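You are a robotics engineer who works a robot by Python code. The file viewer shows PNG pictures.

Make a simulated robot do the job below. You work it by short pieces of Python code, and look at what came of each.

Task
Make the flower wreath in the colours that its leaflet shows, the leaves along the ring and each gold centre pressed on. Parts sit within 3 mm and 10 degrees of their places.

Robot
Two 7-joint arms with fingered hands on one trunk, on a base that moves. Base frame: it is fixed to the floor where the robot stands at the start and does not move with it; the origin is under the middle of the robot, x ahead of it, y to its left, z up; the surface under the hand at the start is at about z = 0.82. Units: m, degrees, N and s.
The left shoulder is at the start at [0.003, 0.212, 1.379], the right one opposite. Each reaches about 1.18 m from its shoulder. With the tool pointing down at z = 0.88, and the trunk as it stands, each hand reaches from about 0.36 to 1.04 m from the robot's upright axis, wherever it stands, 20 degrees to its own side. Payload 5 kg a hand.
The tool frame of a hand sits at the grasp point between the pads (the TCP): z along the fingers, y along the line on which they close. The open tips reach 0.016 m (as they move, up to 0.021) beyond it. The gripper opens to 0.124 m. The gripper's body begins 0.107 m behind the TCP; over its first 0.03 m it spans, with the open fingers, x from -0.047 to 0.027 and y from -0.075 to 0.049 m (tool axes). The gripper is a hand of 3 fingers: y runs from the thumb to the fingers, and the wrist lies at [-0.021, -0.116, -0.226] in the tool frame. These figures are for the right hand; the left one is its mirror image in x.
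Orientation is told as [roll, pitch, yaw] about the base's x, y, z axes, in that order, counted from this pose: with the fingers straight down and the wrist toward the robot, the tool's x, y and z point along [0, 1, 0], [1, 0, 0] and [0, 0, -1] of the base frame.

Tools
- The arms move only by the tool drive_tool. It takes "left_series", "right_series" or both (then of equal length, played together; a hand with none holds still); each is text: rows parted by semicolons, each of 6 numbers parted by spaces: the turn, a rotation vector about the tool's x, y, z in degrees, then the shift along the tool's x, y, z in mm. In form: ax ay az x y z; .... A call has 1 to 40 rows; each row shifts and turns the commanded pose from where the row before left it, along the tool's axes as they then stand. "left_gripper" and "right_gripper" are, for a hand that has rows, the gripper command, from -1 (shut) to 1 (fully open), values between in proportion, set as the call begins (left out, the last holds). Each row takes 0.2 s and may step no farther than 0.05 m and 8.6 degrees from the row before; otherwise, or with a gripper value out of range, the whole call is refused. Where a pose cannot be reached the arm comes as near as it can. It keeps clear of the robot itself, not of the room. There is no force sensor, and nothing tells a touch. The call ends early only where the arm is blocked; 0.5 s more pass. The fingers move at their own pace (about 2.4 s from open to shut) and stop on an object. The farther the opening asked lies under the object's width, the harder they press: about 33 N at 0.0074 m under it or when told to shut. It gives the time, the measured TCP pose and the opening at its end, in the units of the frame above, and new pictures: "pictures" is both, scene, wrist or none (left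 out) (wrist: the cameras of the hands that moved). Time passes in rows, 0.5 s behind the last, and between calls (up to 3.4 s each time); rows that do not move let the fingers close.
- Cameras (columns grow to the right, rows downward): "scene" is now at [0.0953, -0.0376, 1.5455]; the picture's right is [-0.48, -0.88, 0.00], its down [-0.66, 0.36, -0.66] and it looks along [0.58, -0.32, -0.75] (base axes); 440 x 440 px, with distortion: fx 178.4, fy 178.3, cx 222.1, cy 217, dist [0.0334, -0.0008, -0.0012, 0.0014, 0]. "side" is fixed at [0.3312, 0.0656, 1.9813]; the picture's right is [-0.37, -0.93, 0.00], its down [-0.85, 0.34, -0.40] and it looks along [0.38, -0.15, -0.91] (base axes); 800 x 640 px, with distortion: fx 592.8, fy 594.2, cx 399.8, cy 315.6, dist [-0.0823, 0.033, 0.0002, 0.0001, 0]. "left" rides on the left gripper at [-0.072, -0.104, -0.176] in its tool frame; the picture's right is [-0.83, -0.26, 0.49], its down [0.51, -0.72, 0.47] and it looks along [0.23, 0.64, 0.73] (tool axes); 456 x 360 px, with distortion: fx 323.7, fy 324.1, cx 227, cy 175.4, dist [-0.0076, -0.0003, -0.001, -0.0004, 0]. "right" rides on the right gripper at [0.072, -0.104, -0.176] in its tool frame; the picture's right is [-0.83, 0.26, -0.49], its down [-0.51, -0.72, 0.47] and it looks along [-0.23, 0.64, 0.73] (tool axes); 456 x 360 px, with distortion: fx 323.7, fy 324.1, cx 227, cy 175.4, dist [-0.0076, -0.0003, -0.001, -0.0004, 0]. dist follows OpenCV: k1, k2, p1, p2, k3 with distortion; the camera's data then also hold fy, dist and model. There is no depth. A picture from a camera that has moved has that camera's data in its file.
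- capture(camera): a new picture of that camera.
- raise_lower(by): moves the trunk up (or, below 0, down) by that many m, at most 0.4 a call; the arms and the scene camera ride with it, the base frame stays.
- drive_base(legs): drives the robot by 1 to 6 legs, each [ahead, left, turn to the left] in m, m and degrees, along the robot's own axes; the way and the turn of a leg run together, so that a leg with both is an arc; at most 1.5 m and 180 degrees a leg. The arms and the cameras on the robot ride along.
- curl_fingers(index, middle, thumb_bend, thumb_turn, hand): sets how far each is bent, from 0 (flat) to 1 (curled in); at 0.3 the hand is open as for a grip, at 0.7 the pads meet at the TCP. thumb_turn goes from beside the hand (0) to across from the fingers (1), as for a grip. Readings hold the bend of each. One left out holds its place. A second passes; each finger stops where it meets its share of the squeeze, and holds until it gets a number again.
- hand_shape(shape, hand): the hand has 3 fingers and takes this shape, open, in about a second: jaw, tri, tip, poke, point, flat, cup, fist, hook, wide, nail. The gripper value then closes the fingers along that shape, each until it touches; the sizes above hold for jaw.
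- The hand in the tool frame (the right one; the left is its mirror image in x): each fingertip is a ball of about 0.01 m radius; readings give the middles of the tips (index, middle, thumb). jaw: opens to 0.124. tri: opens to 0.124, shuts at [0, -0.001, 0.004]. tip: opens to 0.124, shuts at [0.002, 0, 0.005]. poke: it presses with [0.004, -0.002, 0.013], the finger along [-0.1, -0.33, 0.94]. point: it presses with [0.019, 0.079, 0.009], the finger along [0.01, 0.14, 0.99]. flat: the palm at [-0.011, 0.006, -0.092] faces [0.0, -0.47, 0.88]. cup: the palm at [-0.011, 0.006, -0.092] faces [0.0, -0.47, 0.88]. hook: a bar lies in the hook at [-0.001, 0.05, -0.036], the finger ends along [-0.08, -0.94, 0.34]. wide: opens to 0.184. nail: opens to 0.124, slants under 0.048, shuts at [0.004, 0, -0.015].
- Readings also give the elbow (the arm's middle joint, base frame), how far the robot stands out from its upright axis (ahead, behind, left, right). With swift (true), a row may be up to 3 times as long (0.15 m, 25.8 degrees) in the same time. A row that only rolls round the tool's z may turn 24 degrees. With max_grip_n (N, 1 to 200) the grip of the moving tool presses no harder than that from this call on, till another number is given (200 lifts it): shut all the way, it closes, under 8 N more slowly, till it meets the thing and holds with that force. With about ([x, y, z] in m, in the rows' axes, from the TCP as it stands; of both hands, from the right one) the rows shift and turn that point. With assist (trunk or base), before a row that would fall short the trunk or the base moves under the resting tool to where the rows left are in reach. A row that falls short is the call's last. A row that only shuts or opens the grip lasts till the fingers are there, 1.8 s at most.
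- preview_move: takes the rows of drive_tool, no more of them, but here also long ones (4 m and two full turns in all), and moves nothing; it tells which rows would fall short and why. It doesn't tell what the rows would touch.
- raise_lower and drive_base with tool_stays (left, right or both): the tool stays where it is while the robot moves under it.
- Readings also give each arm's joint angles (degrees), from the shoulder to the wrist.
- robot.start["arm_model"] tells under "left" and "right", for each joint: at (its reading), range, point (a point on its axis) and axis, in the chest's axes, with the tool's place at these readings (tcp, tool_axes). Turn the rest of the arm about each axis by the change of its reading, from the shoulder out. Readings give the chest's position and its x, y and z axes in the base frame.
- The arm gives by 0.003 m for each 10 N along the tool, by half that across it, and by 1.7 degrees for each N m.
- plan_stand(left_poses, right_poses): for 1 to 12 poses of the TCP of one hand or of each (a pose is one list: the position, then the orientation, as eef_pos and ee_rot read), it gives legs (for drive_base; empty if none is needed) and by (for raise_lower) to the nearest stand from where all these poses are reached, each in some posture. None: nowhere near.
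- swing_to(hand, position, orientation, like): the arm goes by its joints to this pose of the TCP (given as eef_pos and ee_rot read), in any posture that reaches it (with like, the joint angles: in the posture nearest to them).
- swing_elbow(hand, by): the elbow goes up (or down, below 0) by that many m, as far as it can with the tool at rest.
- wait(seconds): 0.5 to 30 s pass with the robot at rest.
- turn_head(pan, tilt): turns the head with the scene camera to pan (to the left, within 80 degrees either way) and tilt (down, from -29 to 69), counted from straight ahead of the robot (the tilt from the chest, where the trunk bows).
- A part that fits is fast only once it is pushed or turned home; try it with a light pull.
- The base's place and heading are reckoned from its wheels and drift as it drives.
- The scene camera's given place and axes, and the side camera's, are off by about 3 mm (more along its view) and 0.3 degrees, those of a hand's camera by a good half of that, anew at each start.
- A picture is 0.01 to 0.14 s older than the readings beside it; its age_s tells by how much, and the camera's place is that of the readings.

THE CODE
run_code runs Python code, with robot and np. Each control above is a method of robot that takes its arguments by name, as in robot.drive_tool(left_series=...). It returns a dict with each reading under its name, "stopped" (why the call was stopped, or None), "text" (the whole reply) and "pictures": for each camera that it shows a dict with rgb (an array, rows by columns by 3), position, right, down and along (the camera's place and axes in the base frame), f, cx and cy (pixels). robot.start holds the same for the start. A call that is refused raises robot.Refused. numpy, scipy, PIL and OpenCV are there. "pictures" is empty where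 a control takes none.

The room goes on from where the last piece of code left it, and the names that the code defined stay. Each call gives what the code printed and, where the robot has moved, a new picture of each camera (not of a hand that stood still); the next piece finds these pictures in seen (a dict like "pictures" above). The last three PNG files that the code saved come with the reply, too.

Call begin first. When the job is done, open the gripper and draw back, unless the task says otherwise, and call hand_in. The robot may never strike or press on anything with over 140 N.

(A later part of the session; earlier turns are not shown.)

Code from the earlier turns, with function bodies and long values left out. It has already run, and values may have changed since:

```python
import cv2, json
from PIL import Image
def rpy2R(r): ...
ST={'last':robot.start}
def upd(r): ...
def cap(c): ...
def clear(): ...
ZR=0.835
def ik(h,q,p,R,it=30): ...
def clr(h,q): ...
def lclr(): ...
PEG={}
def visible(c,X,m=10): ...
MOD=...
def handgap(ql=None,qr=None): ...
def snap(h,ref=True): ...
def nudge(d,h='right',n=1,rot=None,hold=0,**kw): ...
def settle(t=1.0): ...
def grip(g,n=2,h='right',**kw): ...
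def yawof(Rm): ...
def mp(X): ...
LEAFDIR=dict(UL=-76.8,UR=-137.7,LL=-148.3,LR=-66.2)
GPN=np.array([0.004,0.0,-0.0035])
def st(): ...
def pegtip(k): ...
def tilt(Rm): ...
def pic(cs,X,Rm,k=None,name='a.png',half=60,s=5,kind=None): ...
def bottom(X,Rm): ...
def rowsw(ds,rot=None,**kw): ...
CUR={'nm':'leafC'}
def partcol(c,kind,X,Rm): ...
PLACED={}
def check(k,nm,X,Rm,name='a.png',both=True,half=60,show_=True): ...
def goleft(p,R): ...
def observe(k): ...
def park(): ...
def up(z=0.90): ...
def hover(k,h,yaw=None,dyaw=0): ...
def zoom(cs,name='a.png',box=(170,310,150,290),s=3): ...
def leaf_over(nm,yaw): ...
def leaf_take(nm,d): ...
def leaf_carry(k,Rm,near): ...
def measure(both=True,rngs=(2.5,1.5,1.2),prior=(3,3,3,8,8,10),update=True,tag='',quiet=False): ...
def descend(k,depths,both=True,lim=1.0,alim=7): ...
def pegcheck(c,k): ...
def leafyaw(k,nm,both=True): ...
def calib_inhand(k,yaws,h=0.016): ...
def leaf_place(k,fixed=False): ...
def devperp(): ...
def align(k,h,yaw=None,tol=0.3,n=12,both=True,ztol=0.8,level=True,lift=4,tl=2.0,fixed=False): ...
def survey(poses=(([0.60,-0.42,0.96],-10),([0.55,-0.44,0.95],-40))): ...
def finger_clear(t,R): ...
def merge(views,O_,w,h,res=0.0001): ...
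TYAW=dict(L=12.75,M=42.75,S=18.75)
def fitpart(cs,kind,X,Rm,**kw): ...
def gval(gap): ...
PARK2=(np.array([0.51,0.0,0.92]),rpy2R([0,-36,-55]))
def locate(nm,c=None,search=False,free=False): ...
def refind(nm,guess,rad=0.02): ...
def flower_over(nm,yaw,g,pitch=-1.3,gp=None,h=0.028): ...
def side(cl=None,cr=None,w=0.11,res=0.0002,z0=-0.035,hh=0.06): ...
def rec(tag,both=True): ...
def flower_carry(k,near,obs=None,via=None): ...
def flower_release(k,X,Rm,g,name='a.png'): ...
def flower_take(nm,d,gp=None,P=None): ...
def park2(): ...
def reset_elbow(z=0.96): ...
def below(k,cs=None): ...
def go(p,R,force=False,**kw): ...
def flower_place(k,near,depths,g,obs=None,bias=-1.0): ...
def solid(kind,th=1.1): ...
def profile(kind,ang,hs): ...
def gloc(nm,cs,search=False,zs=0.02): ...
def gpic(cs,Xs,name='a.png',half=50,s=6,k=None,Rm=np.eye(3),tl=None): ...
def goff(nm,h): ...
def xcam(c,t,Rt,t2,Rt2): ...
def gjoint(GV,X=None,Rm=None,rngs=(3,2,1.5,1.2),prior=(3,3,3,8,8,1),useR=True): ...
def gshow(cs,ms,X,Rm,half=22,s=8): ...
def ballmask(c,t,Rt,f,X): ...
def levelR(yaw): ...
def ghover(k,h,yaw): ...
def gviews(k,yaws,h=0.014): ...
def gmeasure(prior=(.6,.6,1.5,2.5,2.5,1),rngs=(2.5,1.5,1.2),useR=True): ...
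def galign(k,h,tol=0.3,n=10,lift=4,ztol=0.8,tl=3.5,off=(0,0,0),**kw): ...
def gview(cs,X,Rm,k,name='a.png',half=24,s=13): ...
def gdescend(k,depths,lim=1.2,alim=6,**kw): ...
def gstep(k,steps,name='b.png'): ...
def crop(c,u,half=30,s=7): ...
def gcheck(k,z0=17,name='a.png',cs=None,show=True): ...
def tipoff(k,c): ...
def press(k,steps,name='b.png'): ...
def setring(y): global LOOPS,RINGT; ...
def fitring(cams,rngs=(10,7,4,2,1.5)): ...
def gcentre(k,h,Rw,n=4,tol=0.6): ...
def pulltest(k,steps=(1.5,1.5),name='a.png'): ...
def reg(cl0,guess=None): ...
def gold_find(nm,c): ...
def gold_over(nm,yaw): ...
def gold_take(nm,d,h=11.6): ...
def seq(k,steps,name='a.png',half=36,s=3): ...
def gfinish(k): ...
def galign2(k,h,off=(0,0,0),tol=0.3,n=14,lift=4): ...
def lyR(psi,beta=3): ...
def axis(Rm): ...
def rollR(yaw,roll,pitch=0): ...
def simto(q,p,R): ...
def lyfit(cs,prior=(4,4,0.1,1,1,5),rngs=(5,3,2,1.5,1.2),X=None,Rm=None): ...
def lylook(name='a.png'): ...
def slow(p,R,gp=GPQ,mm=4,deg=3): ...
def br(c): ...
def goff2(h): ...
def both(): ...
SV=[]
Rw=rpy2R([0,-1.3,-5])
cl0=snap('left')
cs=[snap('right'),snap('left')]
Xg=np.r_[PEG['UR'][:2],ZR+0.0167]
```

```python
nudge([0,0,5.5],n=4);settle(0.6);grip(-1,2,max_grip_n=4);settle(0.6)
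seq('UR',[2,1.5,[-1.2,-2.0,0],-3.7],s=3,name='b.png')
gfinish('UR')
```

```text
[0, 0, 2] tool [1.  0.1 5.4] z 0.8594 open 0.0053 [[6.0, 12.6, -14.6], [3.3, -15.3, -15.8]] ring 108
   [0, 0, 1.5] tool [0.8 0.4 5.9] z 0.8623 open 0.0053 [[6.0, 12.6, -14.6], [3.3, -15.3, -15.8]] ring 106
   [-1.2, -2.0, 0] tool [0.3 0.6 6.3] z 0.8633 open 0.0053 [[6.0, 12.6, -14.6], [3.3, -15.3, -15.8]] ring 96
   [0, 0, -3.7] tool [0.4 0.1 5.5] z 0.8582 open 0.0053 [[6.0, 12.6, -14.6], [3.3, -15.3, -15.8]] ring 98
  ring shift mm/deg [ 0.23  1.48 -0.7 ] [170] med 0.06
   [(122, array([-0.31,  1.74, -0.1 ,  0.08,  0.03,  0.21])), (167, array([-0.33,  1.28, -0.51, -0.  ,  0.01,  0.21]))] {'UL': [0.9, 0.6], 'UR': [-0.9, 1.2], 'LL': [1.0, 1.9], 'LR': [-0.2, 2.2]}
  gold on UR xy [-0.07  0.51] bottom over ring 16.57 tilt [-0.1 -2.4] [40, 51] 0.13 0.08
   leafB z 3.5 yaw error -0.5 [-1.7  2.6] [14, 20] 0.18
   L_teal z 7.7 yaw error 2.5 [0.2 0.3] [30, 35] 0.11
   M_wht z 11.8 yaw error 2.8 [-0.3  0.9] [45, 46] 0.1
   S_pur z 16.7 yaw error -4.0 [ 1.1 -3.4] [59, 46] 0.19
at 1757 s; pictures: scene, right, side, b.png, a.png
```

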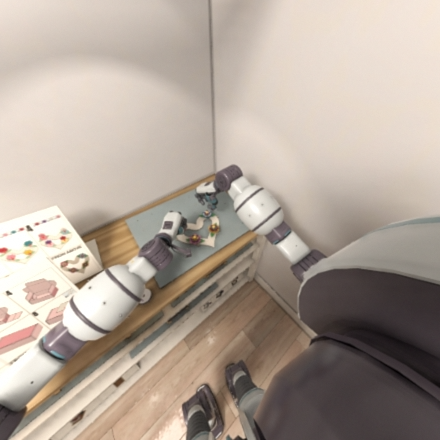

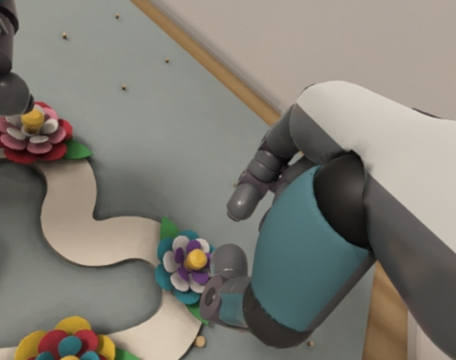

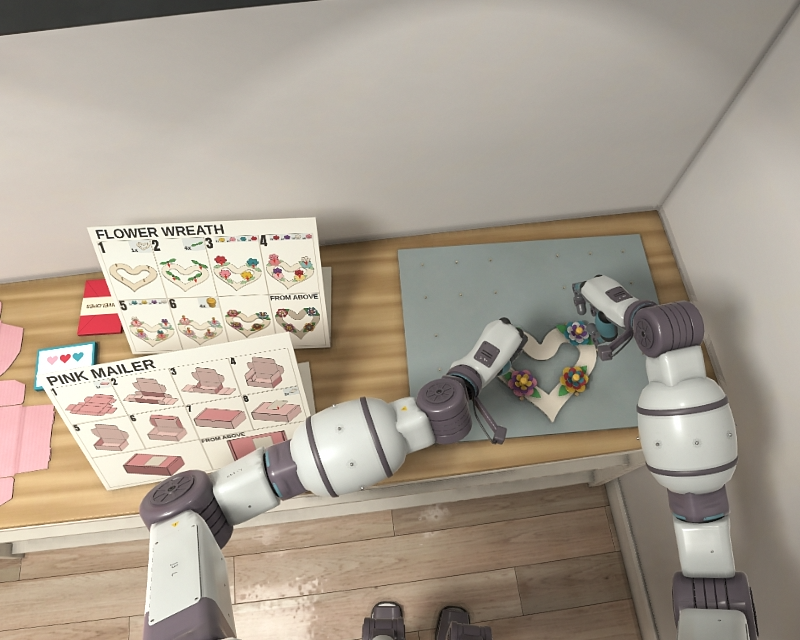

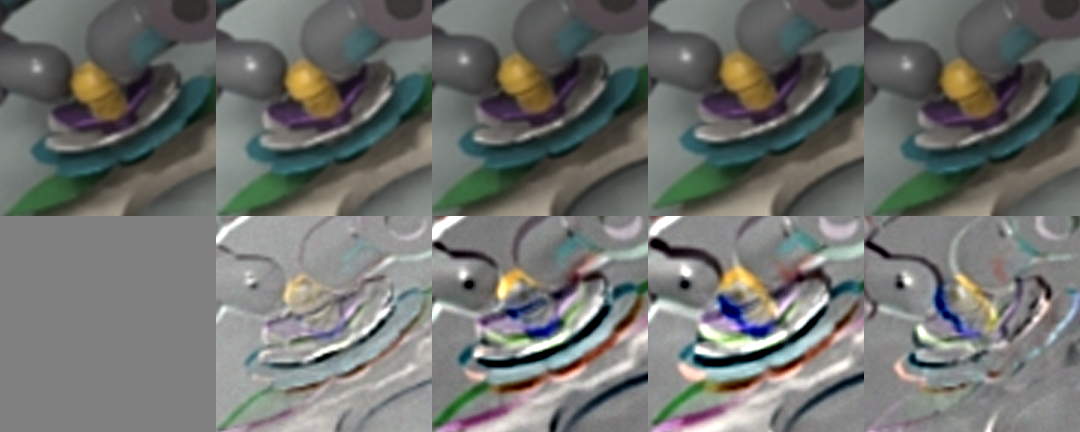

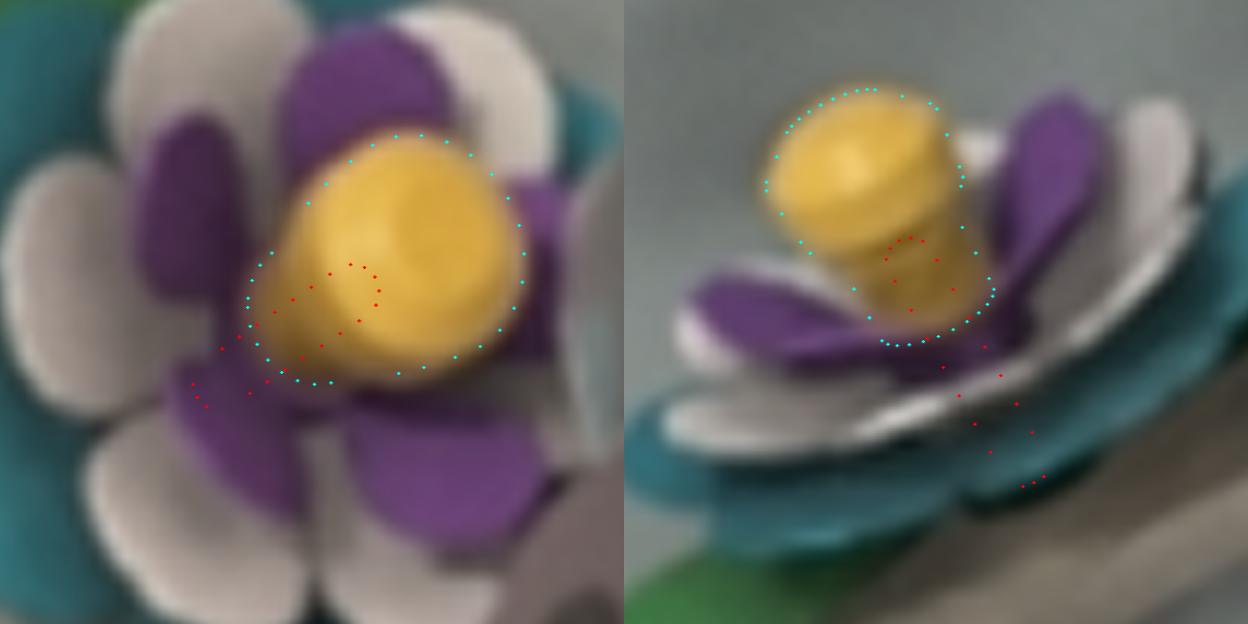

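```python
up(0.95);park2()
ql0=np.array(ST['last']['left_joint angles']);tgt=np.array([0.50,0.0,0.98]);q=ik('left',ql0,tgt,PARK2[1]);print(q.round(),clr('left',q)['leaflet'])
if q[3]<142.5: goleft(tgt,PARK2[1])
go([0.56,-0.42,1.0],-20);print(clear(),handgap())
go([0.47,-0.42,1.0],-25)
upd(robot.hand_shape(shape='jaw',hand='right'));grip(1,8)
upd(robot.hand_shape(shape='jaw',hand='left'));grip(1,8,h='left');settle(2)
r=ST['last'];print(r['right_eef_pos'],r['right_opening'],r['left_eef_pos'],r['left_opening'],handgap(),lclr()['leaflet'],clear())
sv2=cap('side')
a=cv2.resize(sv2['rgb'][295:355,265:330],None,fx=9,fy=9,interpolation=cv2.INTER_CUBIC);b=cv2.resize(sv2['rgb'][305:440,470:615],None,fx=4,fy=4,interpolation=cv2.INTER_CUBIC)
Image.fromarray(np.hstack([a,b])).save('a.png')
```

```text
parked [0.5109, 0.0014, 0.9199]
[ 13.  63. -61. 145. -35. -46.  75.] 0.118
elbow v -0.331 z 0.977, wrist v -0.279 0.334
[0.4692, -0.4233, 0.9994] 0.1161 [0.5107, -0.001, 0.9181] 0.1163 0.342 0.091 elbow v -0.344 z 0.975, wrist v -0.293
at 1772 s; pictures: scene, right, left, side, a.png
```

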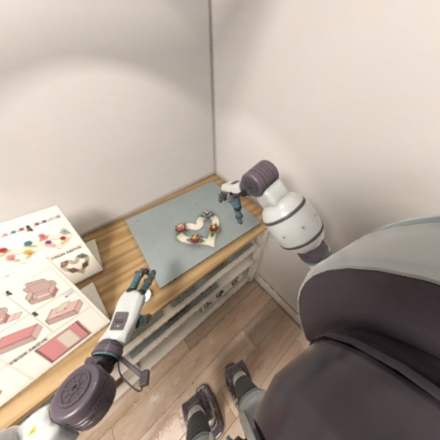

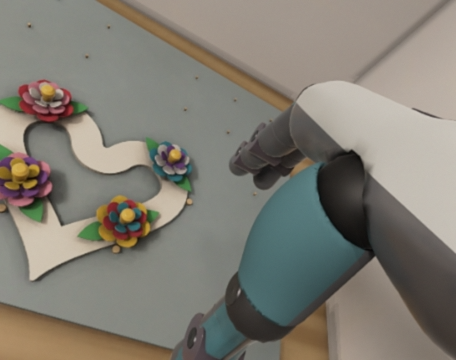

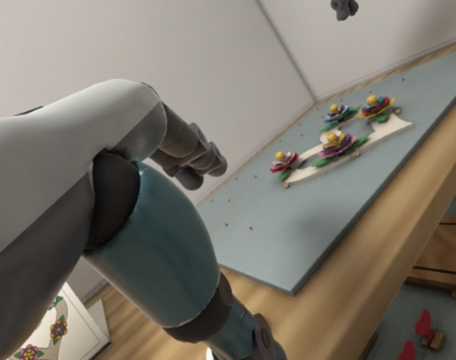

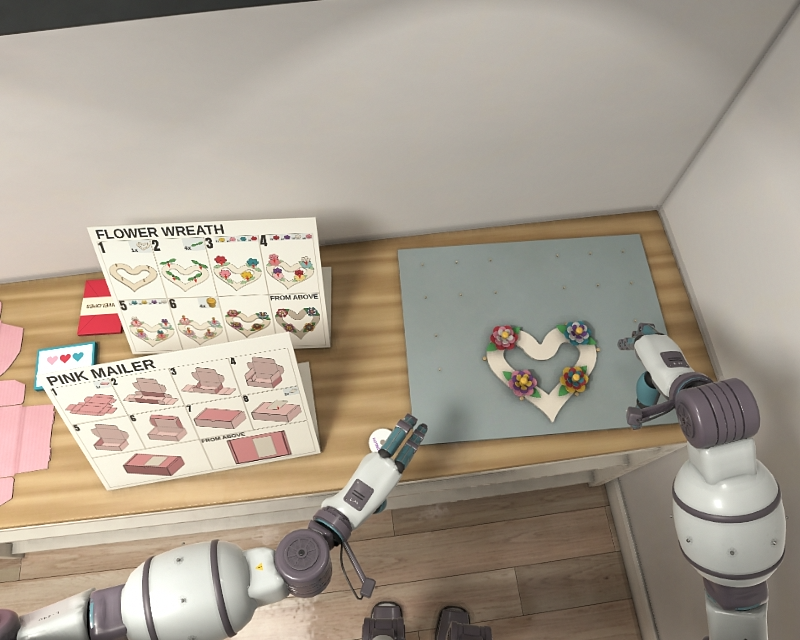

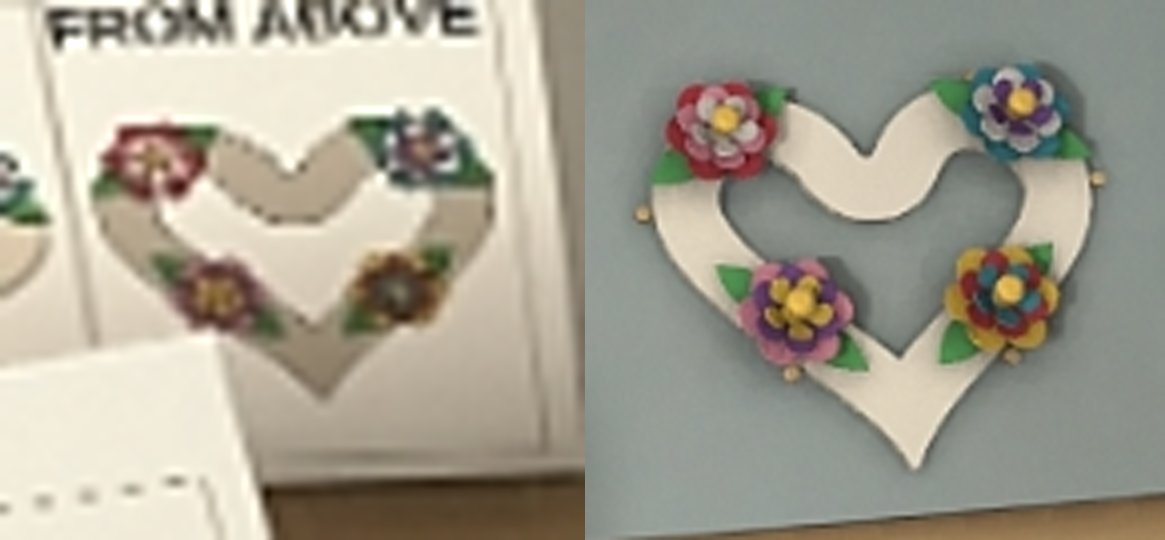

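Request:
hand_in()

```text
Handed in.
```

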